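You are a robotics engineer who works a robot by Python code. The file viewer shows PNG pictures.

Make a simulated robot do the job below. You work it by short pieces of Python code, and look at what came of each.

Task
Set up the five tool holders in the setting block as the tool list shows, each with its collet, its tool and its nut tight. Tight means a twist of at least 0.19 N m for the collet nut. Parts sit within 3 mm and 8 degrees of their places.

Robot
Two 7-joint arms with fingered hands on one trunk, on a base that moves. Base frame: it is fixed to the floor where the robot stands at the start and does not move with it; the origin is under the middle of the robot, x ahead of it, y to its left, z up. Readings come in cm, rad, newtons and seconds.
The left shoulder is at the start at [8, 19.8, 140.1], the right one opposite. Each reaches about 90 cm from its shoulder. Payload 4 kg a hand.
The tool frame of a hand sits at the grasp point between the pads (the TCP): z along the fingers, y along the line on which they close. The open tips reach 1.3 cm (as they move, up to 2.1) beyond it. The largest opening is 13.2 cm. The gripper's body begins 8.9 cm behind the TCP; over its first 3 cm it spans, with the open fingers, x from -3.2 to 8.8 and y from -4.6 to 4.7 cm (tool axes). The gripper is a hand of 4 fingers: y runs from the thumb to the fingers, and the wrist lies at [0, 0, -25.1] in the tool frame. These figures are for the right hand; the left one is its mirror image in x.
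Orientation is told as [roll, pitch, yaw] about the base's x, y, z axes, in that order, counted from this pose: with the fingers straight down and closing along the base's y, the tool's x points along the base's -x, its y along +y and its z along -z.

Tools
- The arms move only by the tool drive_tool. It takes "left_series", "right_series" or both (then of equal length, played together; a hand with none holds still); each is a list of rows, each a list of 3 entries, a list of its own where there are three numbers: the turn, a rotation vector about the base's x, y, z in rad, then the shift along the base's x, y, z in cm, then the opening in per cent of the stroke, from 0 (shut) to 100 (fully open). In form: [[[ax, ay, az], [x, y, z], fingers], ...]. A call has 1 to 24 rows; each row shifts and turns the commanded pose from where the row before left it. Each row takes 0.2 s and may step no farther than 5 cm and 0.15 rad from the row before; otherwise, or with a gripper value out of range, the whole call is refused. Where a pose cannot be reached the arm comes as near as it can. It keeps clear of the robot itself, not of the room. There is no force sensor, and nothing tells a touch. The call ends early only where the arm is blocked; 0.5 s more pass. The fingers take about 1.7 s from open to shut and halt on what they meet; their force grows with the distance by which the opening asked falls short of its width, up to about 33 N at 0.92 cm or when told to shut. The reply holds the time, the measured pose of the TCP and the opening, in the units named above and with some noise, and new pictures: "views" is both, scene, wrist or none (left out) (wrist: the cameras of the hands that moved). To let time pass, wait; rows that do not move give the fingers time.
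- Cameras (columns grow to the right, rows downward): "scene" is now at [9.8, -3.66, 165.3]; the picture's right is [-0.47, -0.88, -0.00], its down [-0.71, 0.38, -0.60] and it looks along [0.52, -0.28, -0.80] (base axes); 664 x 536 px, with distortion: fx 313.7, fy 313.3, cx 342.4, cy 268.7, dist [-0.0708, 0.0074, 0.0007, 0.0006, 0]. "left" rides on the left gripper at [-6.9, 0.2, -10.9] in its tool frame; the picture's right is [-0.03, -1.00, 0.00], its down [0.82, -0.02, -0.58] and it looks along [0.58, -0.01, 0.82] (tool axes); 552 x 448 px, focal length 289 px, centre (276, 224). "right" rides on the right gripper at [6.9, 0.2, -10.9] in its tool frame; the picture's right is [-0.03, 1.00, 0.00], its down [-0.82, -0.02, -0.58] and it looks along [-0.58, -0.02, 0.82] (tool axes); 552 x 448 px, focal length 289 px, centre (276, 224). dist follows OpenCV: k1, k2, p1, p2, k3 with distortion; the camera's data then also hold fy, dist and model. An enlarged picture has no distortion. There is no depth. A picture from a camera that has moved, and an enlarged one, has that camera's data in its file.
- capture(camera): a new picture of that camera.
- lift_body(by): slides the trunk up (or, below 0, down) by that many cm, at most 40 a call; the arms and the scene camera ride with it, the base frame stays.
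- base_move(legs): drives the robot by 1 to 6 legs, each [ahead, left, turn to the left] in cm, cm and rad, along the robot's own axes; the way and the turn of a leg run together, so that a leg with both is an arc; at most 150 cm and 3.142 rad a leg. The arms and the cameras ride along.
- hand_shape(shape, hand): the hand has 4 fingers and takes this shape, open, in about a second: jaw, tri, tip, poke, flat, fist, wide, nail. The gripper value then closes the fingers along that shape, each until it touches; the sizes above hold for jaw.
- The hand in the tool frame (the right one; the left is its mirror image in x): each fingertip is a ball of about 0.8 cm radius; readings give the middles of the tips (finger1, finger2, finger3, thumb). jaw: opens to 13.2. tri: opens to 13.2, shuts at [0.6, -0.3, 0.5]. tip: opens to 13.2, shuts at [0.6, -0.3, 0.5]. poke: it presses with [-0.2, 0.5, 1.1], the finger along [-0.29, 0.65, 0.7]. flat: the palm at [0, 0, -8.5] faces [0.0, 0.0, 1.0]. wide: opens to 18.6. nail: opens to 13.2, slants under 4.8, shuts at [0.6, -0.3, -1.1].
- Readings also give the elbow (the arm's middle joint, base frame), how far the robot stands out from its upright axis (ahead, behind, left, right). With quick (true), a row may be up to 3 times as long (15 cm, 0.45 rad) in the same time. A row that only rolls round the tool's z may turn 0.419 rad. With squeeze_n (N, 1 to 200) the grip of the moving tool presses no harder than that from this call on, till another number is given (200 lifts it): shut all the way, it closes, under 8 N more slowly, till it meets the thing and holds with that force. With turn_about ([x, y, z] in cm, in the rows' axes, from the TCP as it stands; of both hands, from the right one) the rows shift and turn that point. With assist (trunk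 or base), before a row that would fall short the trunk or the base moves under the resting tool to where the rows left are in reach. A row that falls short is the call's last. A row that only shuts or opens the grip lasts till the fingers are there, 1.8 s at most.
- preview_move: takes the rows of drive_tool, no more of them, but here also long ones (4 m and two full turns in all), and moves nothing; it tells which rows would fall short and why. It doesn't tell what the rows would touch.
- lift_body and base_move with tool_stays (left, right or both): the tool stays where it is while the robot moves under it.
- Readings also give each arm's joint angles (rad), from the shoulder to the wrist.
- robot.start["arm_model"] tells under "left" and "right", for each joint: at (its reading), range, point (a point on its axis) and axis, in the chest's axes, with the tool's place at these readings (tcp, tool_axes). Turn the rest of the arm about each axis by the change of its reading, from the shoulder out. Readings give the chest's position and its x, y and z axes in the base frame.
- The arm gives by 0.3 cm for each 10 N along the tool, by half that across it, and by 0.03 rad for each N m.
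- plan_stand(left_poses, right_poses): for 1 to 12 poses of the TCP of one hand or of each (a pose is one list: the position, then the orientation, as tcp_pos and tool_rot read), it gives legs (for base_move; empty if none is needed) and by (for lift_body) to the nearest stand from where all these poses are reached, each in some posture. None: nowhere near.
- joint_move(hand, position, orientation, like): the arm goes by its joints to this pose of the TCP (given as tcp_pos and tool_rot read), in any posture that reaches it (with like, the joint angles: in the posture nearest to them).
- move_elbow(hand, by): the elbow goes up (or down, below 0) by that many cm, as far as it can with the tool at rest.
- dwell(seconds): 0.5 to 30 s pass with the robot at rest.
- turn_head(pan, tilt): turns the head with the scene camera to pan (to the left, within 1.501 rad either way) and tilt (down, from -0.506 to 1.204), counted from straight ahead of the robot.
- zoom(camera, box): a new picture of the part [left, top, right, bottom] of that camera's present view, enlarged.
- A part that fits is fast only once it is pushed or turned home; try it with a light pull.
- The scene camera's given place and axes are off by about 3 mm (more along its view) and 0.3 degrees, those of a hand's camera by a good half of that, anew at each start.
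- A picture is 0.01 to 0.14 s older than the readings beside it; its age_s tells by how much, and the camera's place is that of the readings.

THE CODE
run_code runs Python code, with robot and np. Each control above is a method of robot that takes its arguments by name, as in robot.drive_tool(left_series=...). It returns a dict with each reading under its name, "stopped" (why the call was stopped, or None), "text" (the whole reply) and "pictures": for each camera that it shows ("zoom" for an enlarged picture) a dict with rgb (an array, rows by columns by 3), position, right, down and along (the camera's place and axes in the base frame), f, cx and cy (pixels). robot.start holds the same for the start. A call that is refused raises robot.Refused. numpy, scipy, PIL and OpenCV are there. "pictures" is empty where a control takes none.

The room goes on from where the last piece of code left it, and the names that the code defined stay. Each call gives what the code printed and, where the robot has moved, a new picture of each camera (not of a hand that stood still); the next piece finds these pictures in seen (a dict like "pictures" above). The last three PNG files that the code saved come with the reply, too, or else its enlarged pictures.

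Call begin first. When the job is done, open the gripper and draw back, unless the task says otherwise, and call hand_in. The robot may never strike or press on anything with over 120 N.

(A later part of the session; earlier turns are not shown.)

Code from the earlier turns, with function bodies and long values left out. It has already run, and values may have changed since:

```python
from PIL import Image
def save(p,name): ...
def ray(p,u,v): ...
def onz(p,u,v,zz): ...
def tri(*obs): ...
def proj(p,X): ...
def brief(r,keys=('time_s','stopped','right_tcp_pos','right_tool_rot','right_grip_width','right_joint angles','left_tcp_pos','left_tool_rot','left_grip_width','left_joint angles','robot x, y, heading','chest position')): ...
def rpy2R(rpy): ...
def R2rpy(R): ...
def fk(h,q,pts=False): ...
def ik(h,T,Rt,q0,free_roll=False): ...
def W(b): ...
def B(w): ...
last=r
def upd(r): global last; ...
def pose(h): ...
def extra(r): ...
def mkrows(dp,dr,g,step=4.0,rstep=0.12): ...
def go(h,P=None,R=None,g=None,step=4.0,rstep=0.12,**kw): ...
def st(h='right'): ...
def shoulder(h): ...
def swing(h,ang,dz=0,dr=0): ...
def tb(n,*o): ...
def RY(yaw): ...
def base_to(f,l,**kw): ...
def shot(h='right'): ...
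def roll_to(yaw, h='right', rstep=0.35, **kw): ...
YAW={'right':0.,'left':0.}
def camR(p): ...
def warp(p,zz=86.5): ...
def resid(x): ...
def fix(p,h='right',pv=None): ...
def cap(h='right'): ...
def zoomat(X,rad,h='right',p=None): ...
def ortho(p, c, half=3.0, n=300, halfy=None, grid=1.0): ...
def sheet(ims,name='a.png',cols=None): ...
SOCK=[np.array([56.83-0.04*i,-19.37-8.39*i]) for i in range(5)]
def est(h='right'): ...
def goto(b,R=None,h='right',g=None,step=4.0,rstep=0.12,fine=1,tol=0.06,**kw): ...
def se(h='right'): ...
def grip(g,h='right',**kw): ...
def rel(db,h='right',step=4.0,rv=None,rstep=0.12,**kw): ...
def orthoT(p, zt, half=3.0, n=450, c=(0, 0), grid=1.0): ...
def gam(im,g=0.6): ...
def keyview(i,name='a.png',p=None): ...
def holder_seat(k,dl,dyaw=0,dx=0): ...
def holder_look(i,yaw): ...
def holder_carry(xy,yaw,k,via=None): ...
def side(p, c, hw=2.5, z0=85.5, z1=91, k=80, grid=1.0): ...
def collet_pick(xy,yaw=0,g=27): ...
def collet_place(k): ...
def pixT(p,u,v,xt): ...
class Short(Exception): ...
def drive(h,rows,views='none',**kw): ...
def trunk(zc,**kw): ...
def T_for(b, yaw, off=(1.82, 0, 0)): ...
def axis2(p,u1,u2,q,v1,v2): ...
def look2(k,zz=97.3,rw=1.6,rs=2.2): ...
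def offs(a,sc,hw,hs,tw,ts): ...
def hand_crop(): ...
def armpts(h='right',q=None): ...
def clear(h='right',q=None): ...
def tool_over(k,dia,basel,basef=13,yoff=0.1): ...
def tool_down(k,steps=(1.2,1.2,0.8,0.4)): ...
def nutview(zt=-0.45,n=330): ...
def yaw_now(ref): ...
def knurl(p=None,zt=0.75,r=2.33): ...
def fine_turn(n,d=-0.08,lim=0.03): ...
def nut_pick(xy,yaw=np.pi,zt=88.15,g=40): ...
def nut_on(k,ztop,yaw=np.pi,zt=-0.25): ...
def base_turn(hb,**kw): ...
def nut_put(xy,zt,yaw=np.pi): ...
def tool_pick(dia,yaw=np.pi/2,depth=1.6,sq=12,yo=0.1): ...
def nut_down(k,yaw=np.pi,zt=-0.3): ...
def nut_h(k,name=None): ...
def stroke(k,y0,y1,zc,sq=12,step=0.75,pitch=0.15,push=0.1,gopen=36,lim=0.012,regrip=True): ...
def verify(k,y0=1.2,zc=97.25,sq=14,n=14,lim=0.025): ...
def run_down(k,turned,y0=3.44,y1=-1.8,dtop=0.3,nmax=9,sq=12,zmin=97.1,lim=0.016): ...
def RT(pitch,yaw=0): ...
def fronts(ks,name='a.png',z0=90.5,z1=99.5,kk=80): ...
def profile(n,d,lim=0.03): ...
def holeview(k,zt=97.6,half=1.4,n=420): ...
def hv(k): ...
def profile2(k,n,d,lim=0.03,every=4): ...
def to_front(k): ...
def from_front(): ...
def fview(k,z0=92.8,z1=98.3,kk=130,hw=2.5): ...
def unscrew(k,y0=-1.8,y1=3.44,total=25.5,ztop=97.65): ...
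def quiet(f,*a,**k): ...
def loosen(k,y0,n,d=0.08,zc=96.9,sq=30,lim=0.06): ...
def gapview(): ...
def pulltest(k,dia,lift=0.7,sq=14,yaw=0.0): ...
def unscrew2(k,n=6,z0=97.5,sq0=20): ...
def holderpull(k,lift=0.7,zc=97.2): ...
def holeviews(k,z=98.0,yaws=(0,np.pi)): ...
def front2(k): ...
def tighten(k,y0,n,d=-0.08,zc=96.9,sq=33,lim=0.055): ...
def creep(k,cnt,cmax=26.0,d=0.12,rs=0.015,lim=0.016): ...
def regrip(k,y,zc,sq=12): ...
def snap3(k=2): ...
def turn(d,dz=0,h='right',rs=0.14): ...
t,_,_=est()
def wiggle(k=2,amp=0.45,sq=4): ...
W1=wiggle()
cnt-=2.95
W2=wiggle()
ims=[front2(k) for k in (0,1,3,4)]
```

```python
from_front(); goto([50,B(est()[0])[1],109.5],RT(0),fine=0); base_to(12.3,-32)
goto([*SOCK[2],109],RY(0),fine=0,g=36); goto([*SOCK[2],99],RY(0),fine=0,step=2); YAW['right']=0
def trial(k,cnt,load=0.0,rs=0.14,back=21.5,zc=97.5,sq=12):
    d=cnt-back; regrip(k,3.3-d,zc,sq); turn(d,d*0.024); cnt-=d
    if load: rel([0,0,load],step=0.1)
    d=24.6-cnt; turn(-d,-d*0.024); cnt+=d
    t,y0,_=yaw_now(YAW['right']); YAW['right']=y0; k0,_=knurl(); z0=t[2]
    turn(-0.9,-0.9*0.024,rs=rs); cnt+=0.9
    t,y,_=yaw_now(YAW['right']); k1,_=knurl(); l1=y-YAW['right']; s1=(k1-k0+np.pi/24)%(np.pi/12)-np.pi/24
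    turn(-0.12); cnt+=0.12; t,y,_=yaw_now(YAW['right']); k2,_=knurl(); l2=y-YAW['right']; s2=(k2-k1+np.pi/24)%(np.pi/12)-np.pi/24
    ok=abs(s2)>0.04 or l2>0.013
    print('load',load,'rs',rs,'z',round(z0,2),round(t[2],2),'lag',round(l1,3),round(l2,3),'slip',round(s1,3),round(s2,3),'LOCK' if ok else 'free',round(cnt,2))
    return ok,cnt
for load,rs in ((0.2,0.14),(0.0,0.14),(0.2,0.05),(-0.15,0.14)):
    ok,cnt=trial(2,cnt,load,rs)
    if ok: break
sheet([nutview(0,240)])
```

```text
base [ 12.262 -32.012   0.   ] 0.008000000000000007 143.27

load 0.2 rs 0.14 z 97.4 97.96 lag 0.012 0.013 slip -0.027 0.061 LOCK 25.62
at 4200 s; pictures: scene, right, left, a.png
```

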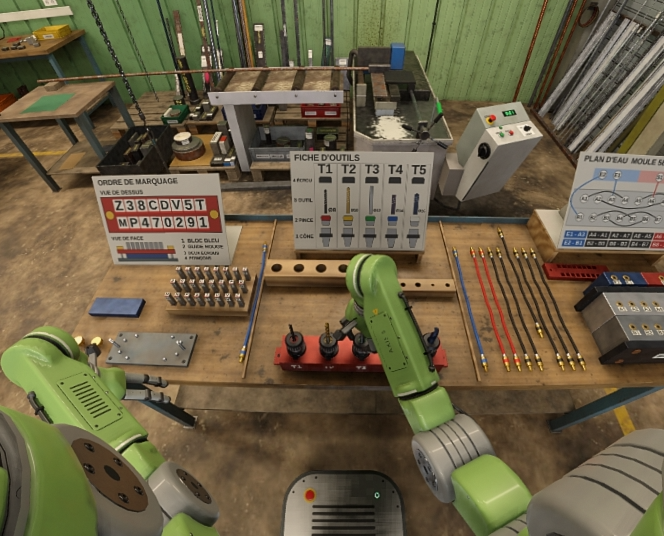

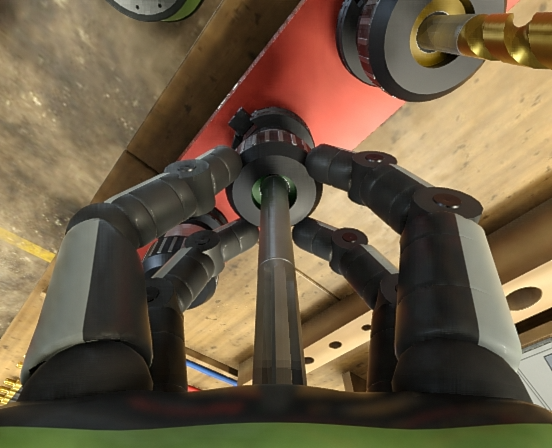

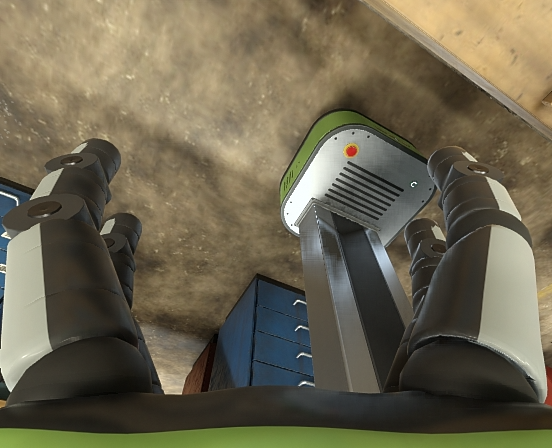

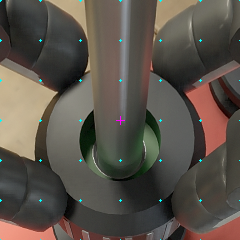

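```python
regrip(2,1.2,97.42,14); t,YAW['right'],_=yaw_now(YAW['right']); print(B(t))
im=fine_turn(5,-0.03,0.012); sheet([im,nutview(0,240)])
```

```text
[ 56.75  -36.29   97.443]
1.16 lag 0.009 slip 0.039 [ 56.842 -36.142  97.344] -0.037 2.79
1.13 lag 0.009 slip 0.074 [ 56.836 -36.195  97.341] -0.012 2.79
1.1 lag 0.014 slip 0.104 [ 56.709 -36.107  97.369] 0.01 2.78
at 4208 s; pictures: scene, right, a.png
```

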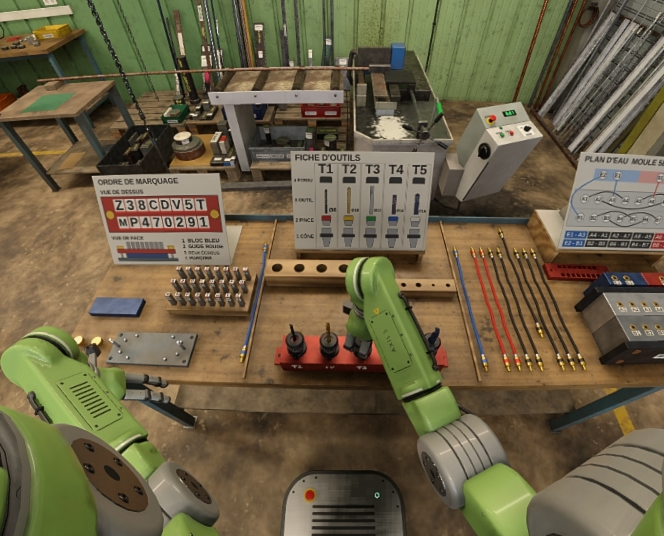

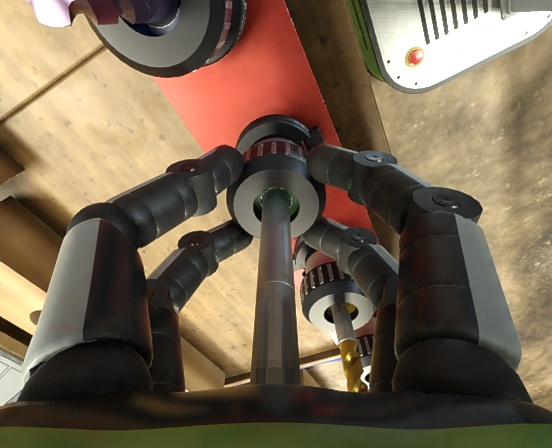

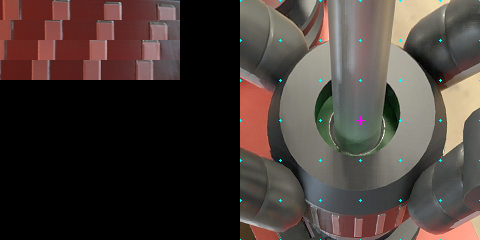

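```python
def sweep(n,d,lim=0.03):
    kp,_=knurl(); tot=0; out=[]
    for i in range(n):
        turn(d); t,y,R=yaw_now(YAW['right']); kn,_=knurl(); tot+=(kn-kp+np.pi/24)%(np.pi/12)-np.pi/24; kp=kn
        out.append((round(float(YAW['right']),3),round(float(y-YAW['right']),3),round(float(tot),3)))
        if abs(y-YAW['right'])>lim or abs(tot)>0.17: break
    print(out)
regrip(2,1.2,97.45,14); ys=[yaw_now(1.2)[1] for i in range(3)]; YAW['right']=np.mean(ys)
sweep(14,0.015)
sweep(14,-0.025,lim=0.016)
```

```text
[(1.217, -0.007, -0.001), (1.232, -0.005, -0.006), (1.247, -0.005, -0.009), (1.262, -0.005, -0.021), (1.277, -0.005, -0.025), (1.292, -0.008, -0.03), (1.307, -0.012, -0.04), (1.322, -0.013, -0.051), (1.337, -0.004, -0.02), (1.352, -0.002, -0.02), (1.367, -0.005, -0.021), (1.382, -0.004, -0.02), (1.397, -0.004, -0.026), (1.412, -0.006, -0.037)]
[(1.387, 0.0, 0.018), (1.362, -0.002, 0.019), (1.337, 0.001, 0.029), (1.312, 0.006, 0.039), (1.287, 0.002, 0.026), (1.262, 0.001, 0.026), (1.237, 0.001, 0.025), (1.212, -0.0, 0.025), (1.187, 0.001, 0.022), (1.162, 0.0, 0.022), (1.137, -0.001, 0.024), (1.112, -0.001, 0.022), (1.087, -0.002, 0.026), (1.062, -0.001, 0.027)]
at 4231 s; pictures: scene, right, 8475_zoom.png, 8479_zoom.png, 8483_zoom.png
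```

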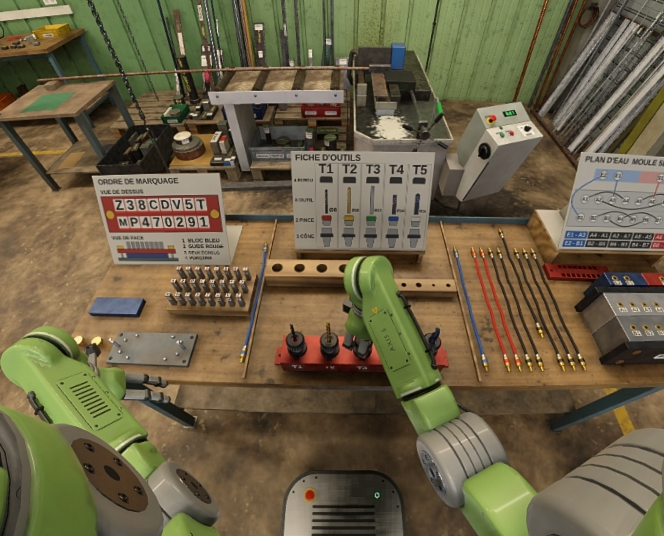

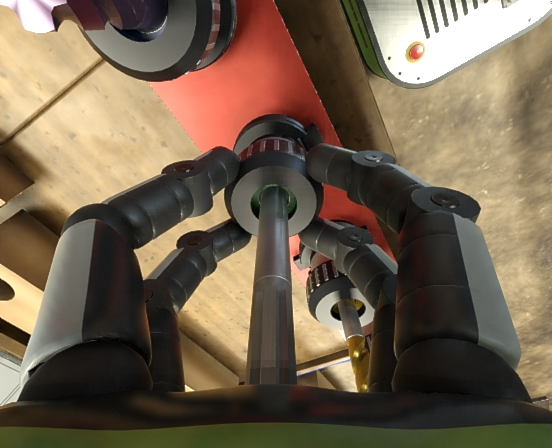

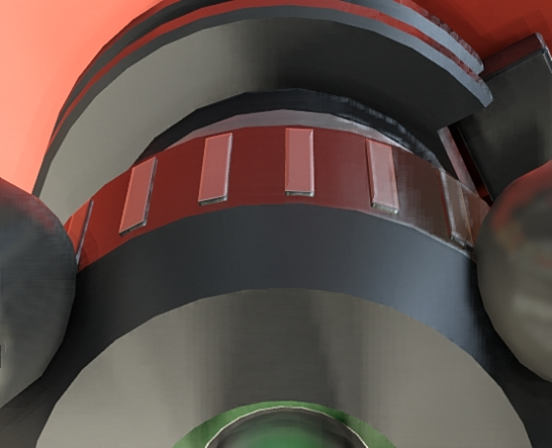

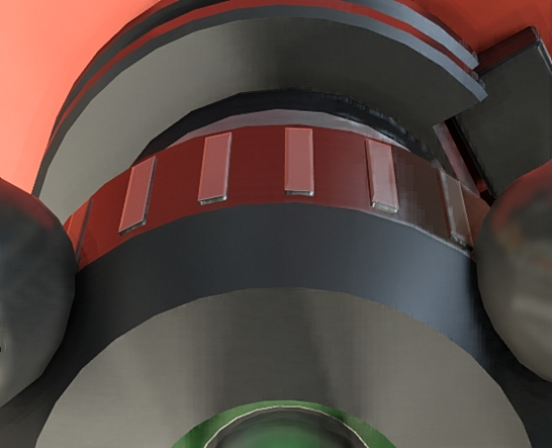

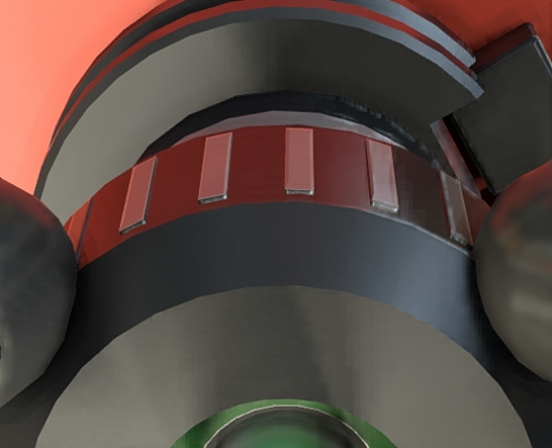

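```python
cnt=25.5
for load,rs in ((0.2,0.14),(0.2,0.14),(0.2,0.05),(0.0,0.14),(0.2,0.14)):
    ok,cnt=trial(2,cnt,load,rs,zc=97.45)
    if ok: break
sheet([nutview(0,240)])
```

```text
load 0.2 rs 0.14 z 97.55 97.52 lag -0.0 0.004 slip 0.015 -0.004 free 25.62

load 0.2 rs 0.14 z 97.42 97.41 lag -0.003 -0.002 slip 0.012 0.002 free 25.62

load 0.2 rs 0.05 z 97.42 97.52 lag 0.01 0.024 slip 0.04 0.087 LOCK 25.62
at 4295 s; pictures: scene, right, a.png
```

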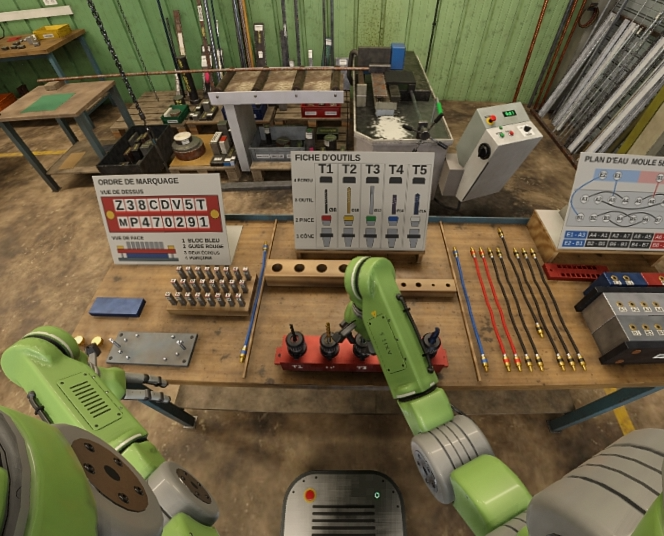

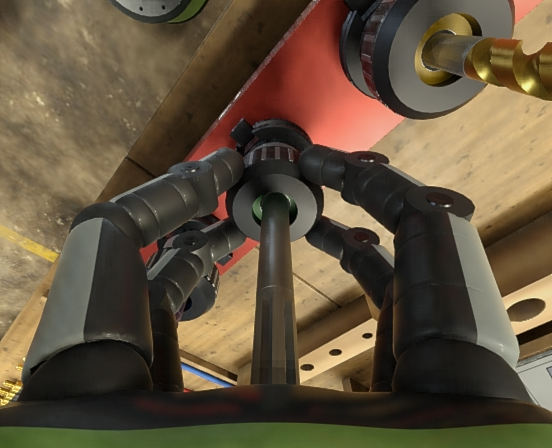

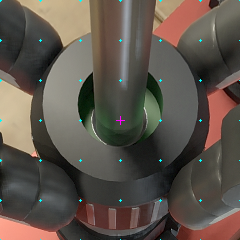

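```python
verify(2,y0=1.2,zc=97.42,sq=16,n=10,lim=0.02)
rel([0,0,0.8]); turn(0-YAW['right']); rel([0,0,11.3],step=2); se()
p=cap(); ims=[]
for k in (1,2,3):
    q=zoomat(W([SOCK[k][0]-1,SOCK[k][1],95]),4.0,p=p); ims.append(gam(q['rgb'],.6))
sheet(ims,'a.png')
```

```text
grip 4.78 [[1.78, 3.23, 0.6], [-1.79, 3.17, 0.46], [-1.79, -3.21, 0.42], [1.93, -3.15, 0.44]]
spring back 0.019
1.14 lag 0.002 slip 0.056 [ 56.686 -36.136  97.437] -0.023 2.82
1.08 lag 0.012 slip 0.099 [ 56.761 -36.21   97.448] 0.023 2.81
1.02 lag 0.015 slip 0.171 [ 56.611 -36.172  97.456] 0.091 2.76
grip 4.79 [[1.85, 3.22, 0.51], [-1.83, 3.19, 0.48], [-1.78, -3.13, 0.47], [1.8, -3.19, 0.45]]
spring back 0.021 0.019
right t 4310.2 B [ 56.685 -36.074 109.464] rpyB [ 0.003 -0.002 -0.01 ] w 4.78 q [-0.386, -0.379, 1.52, 0.904, 1.918, 2.786, 0.754]
at 4310 s; pictures: scene, right, b.png, a.png
```

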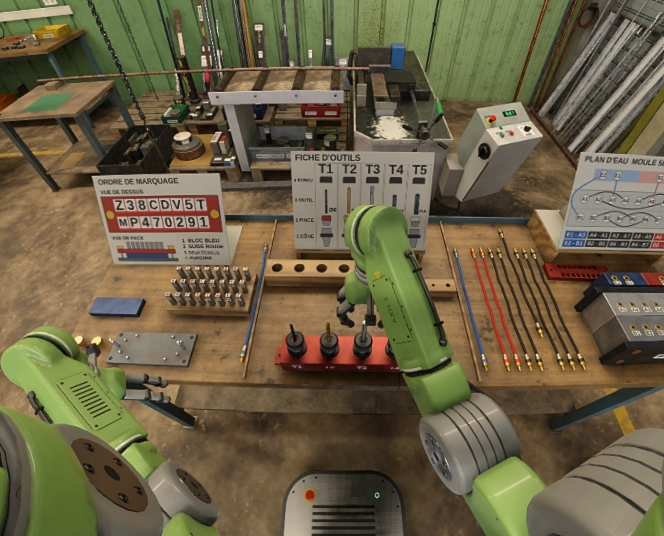

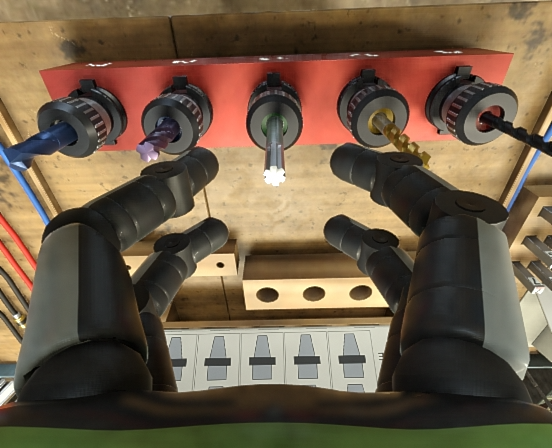

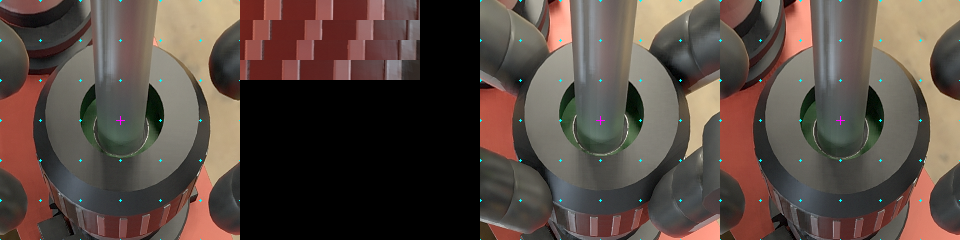

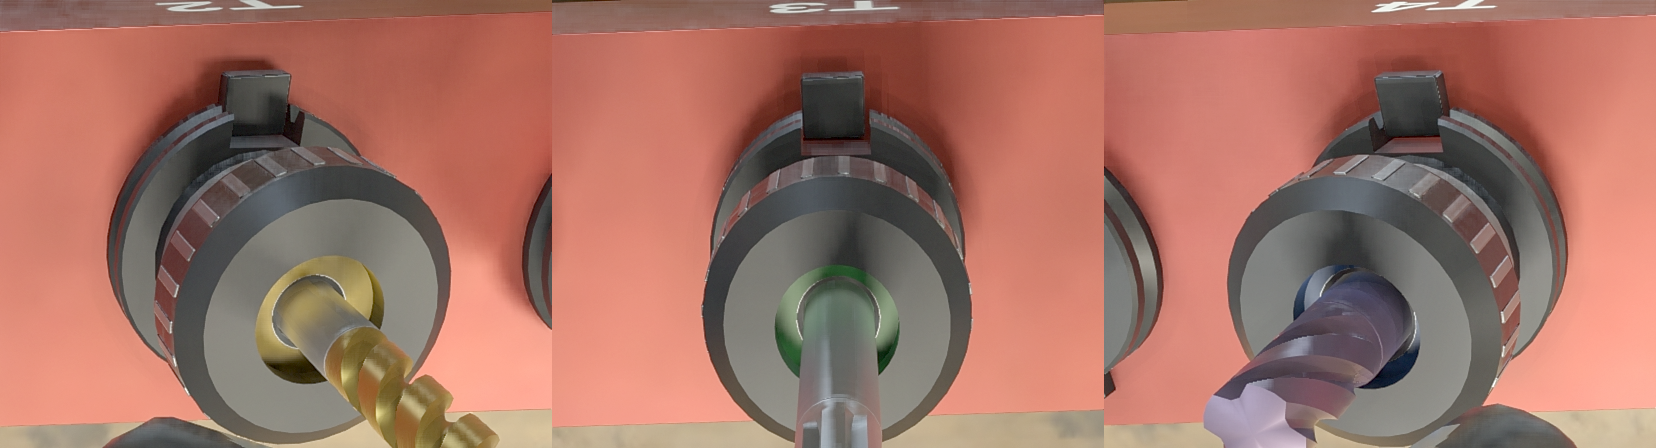

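```python
goto([50,SOCK[2][1],109.5],RT(0),fine=0,g=36)
to_front(2)
c3=front2(2)
ims=[]
for k in range(5):
    base_to(2.5,SOCK[k][1]+9); goto([44,SOCK[k][1],95],RT(0.8),fine=0)
    p=cap(); q=zoomat(W([*SOCK[k],98.8]),9.0,p=p); ims.append(gam(side(q,SOCK[k],3.0,90.5,107.3,50),.65))
Image.fromarray(np.hstack(ims)).save('a.png')
Image.fromarray(c3).save('b.png')
base_to(2.5,-36)
z=robot.zoom(camera='scene',box=[270,125,410,238])['pictures']['zoom']; save(z,'c.png')
```

```text
base [  2.033 -27.31    0.   ] 0.009000000000000008 143.42
base [  2.495 -26.665   0.   ] 0.009000000000000008 142.92
[ 32.952 -35.952  96.51 ]
base [  2.63  -10.446   0.   ] 0.009000000000000008 142.97
base [  2.567 -18.949   0.   ] 0.0020000000000000018 143.15
base [  2.204 -27.224   0.   ] 0.0050000000000000044 142.93
base [  2.914 -35.424   0.   ] 0.0050000000000000044 143.06
base [  2.452 -44.057   0.   ] 0.008000000000000007 143.08
base [  2.354 -35.893   0.   ] 0.0050000000000000044 143.04
at 4333 s; pictures: scene, right, left, a.png, b.png, c.png
```

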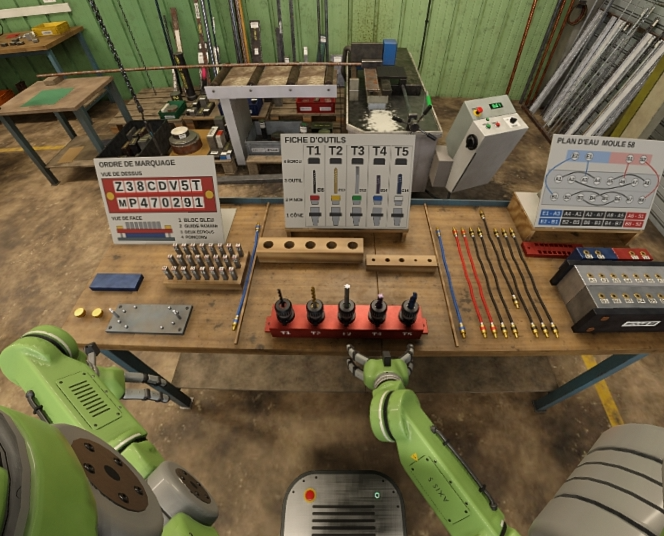

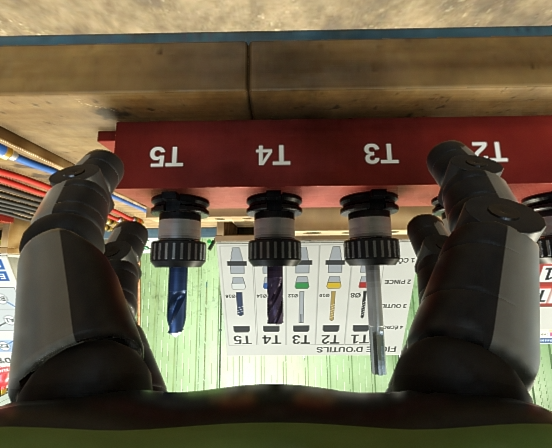

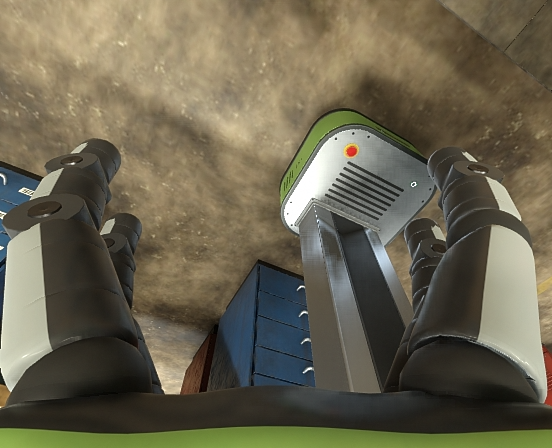

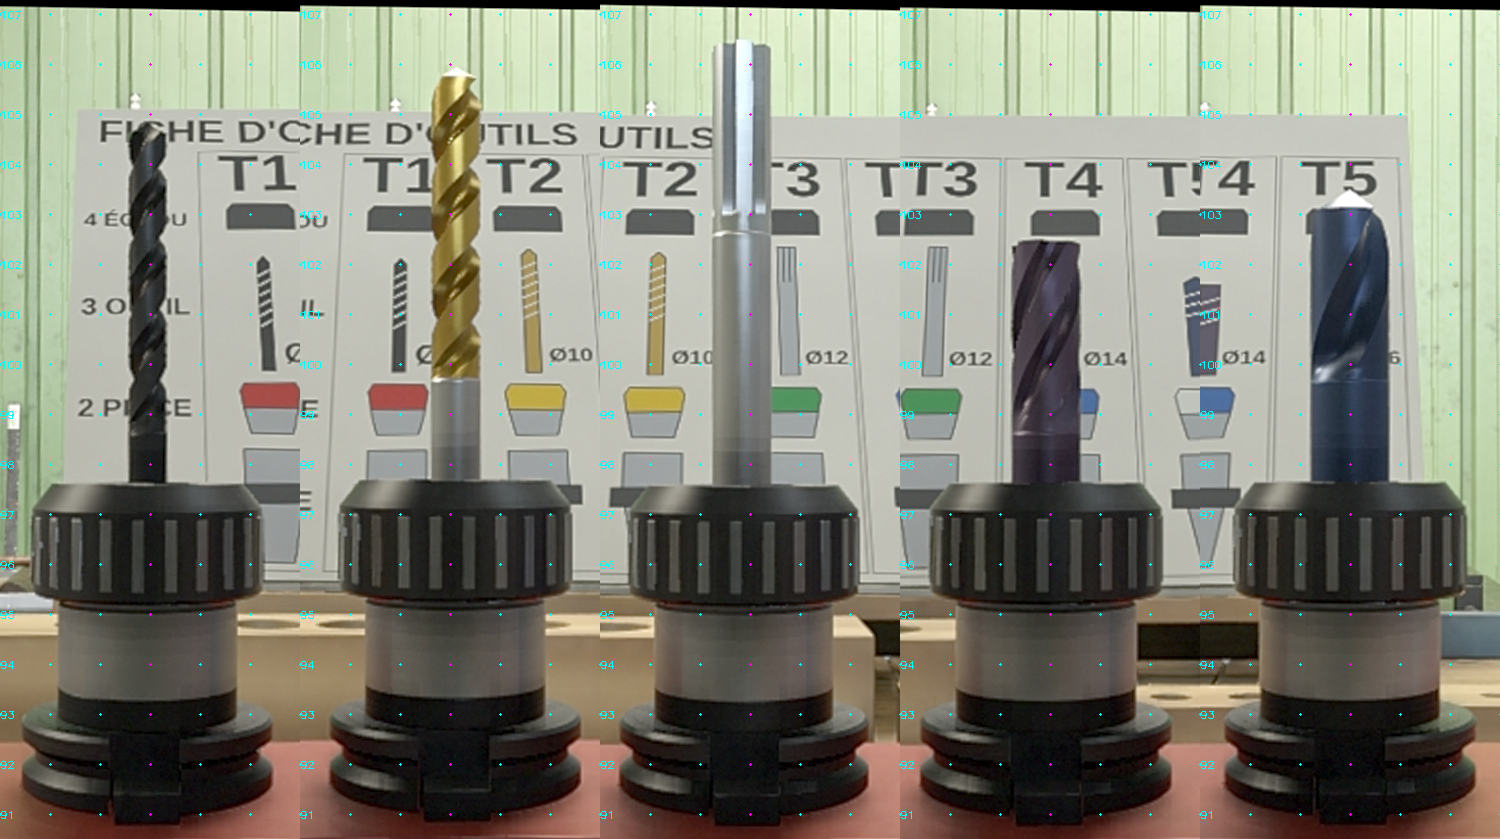

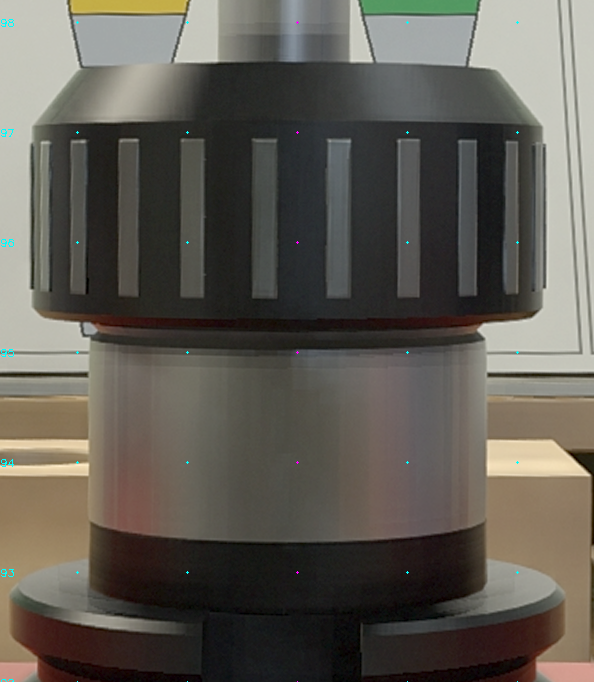

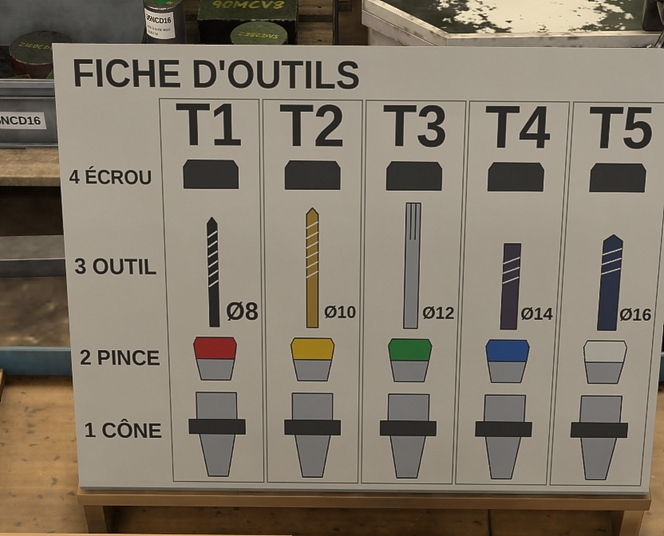

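```python
l=B(est()[0])[1]
goto([39,l-6,100],RT(0.8),fine=0,g=100); st('right'); st('left')
upd(robot.dwell(seconds=2))
z=robot.zoom(camera='scene',box=[240,215,460,392])['pictures']['zoom']; save(z,'a.png')
```

```text
right t 4333.9 B [ 38.834 -50.874 100.12 ] rpyB [ 0.008 -0.803 -0.003] w 12.98 q [-0.422, -0.998, 0.475, 2.232, 2.468, 1.152, 1.77]
left t 4333.9 B [ 29.787   9.751 100.32 ] rpyB [0.004 0.003 0.456] w 13.21 q [0.918, -0.86, 1.667, 0.979, 2.335, 2.239, -2.841]
at 4336 s; pictures: scene, right, left, a.png
```

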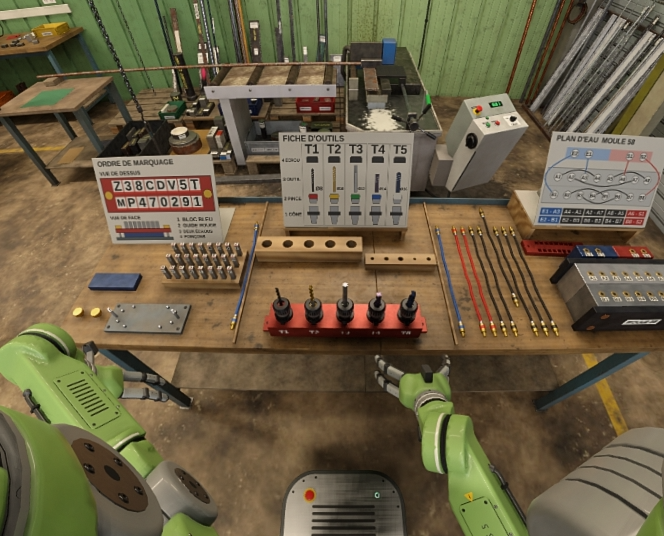

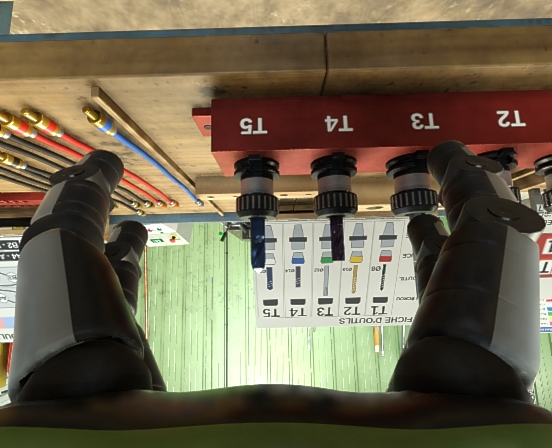

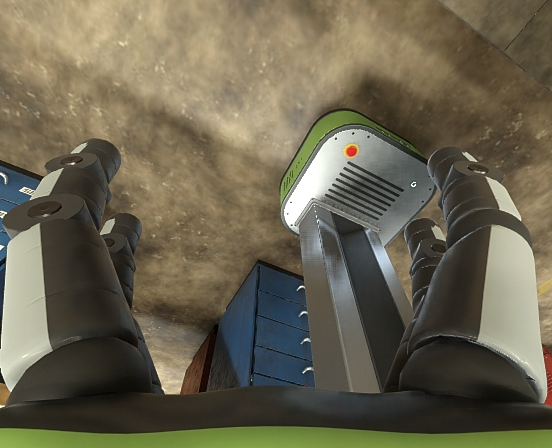

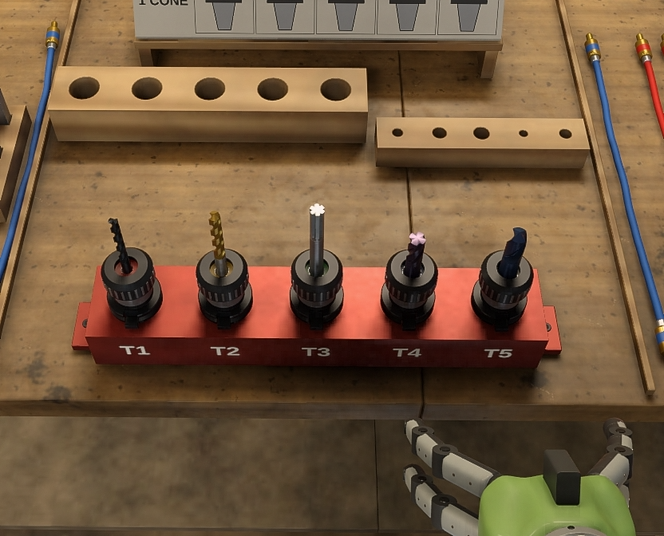

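Request:
hand_in()

```text
Handed in.
```

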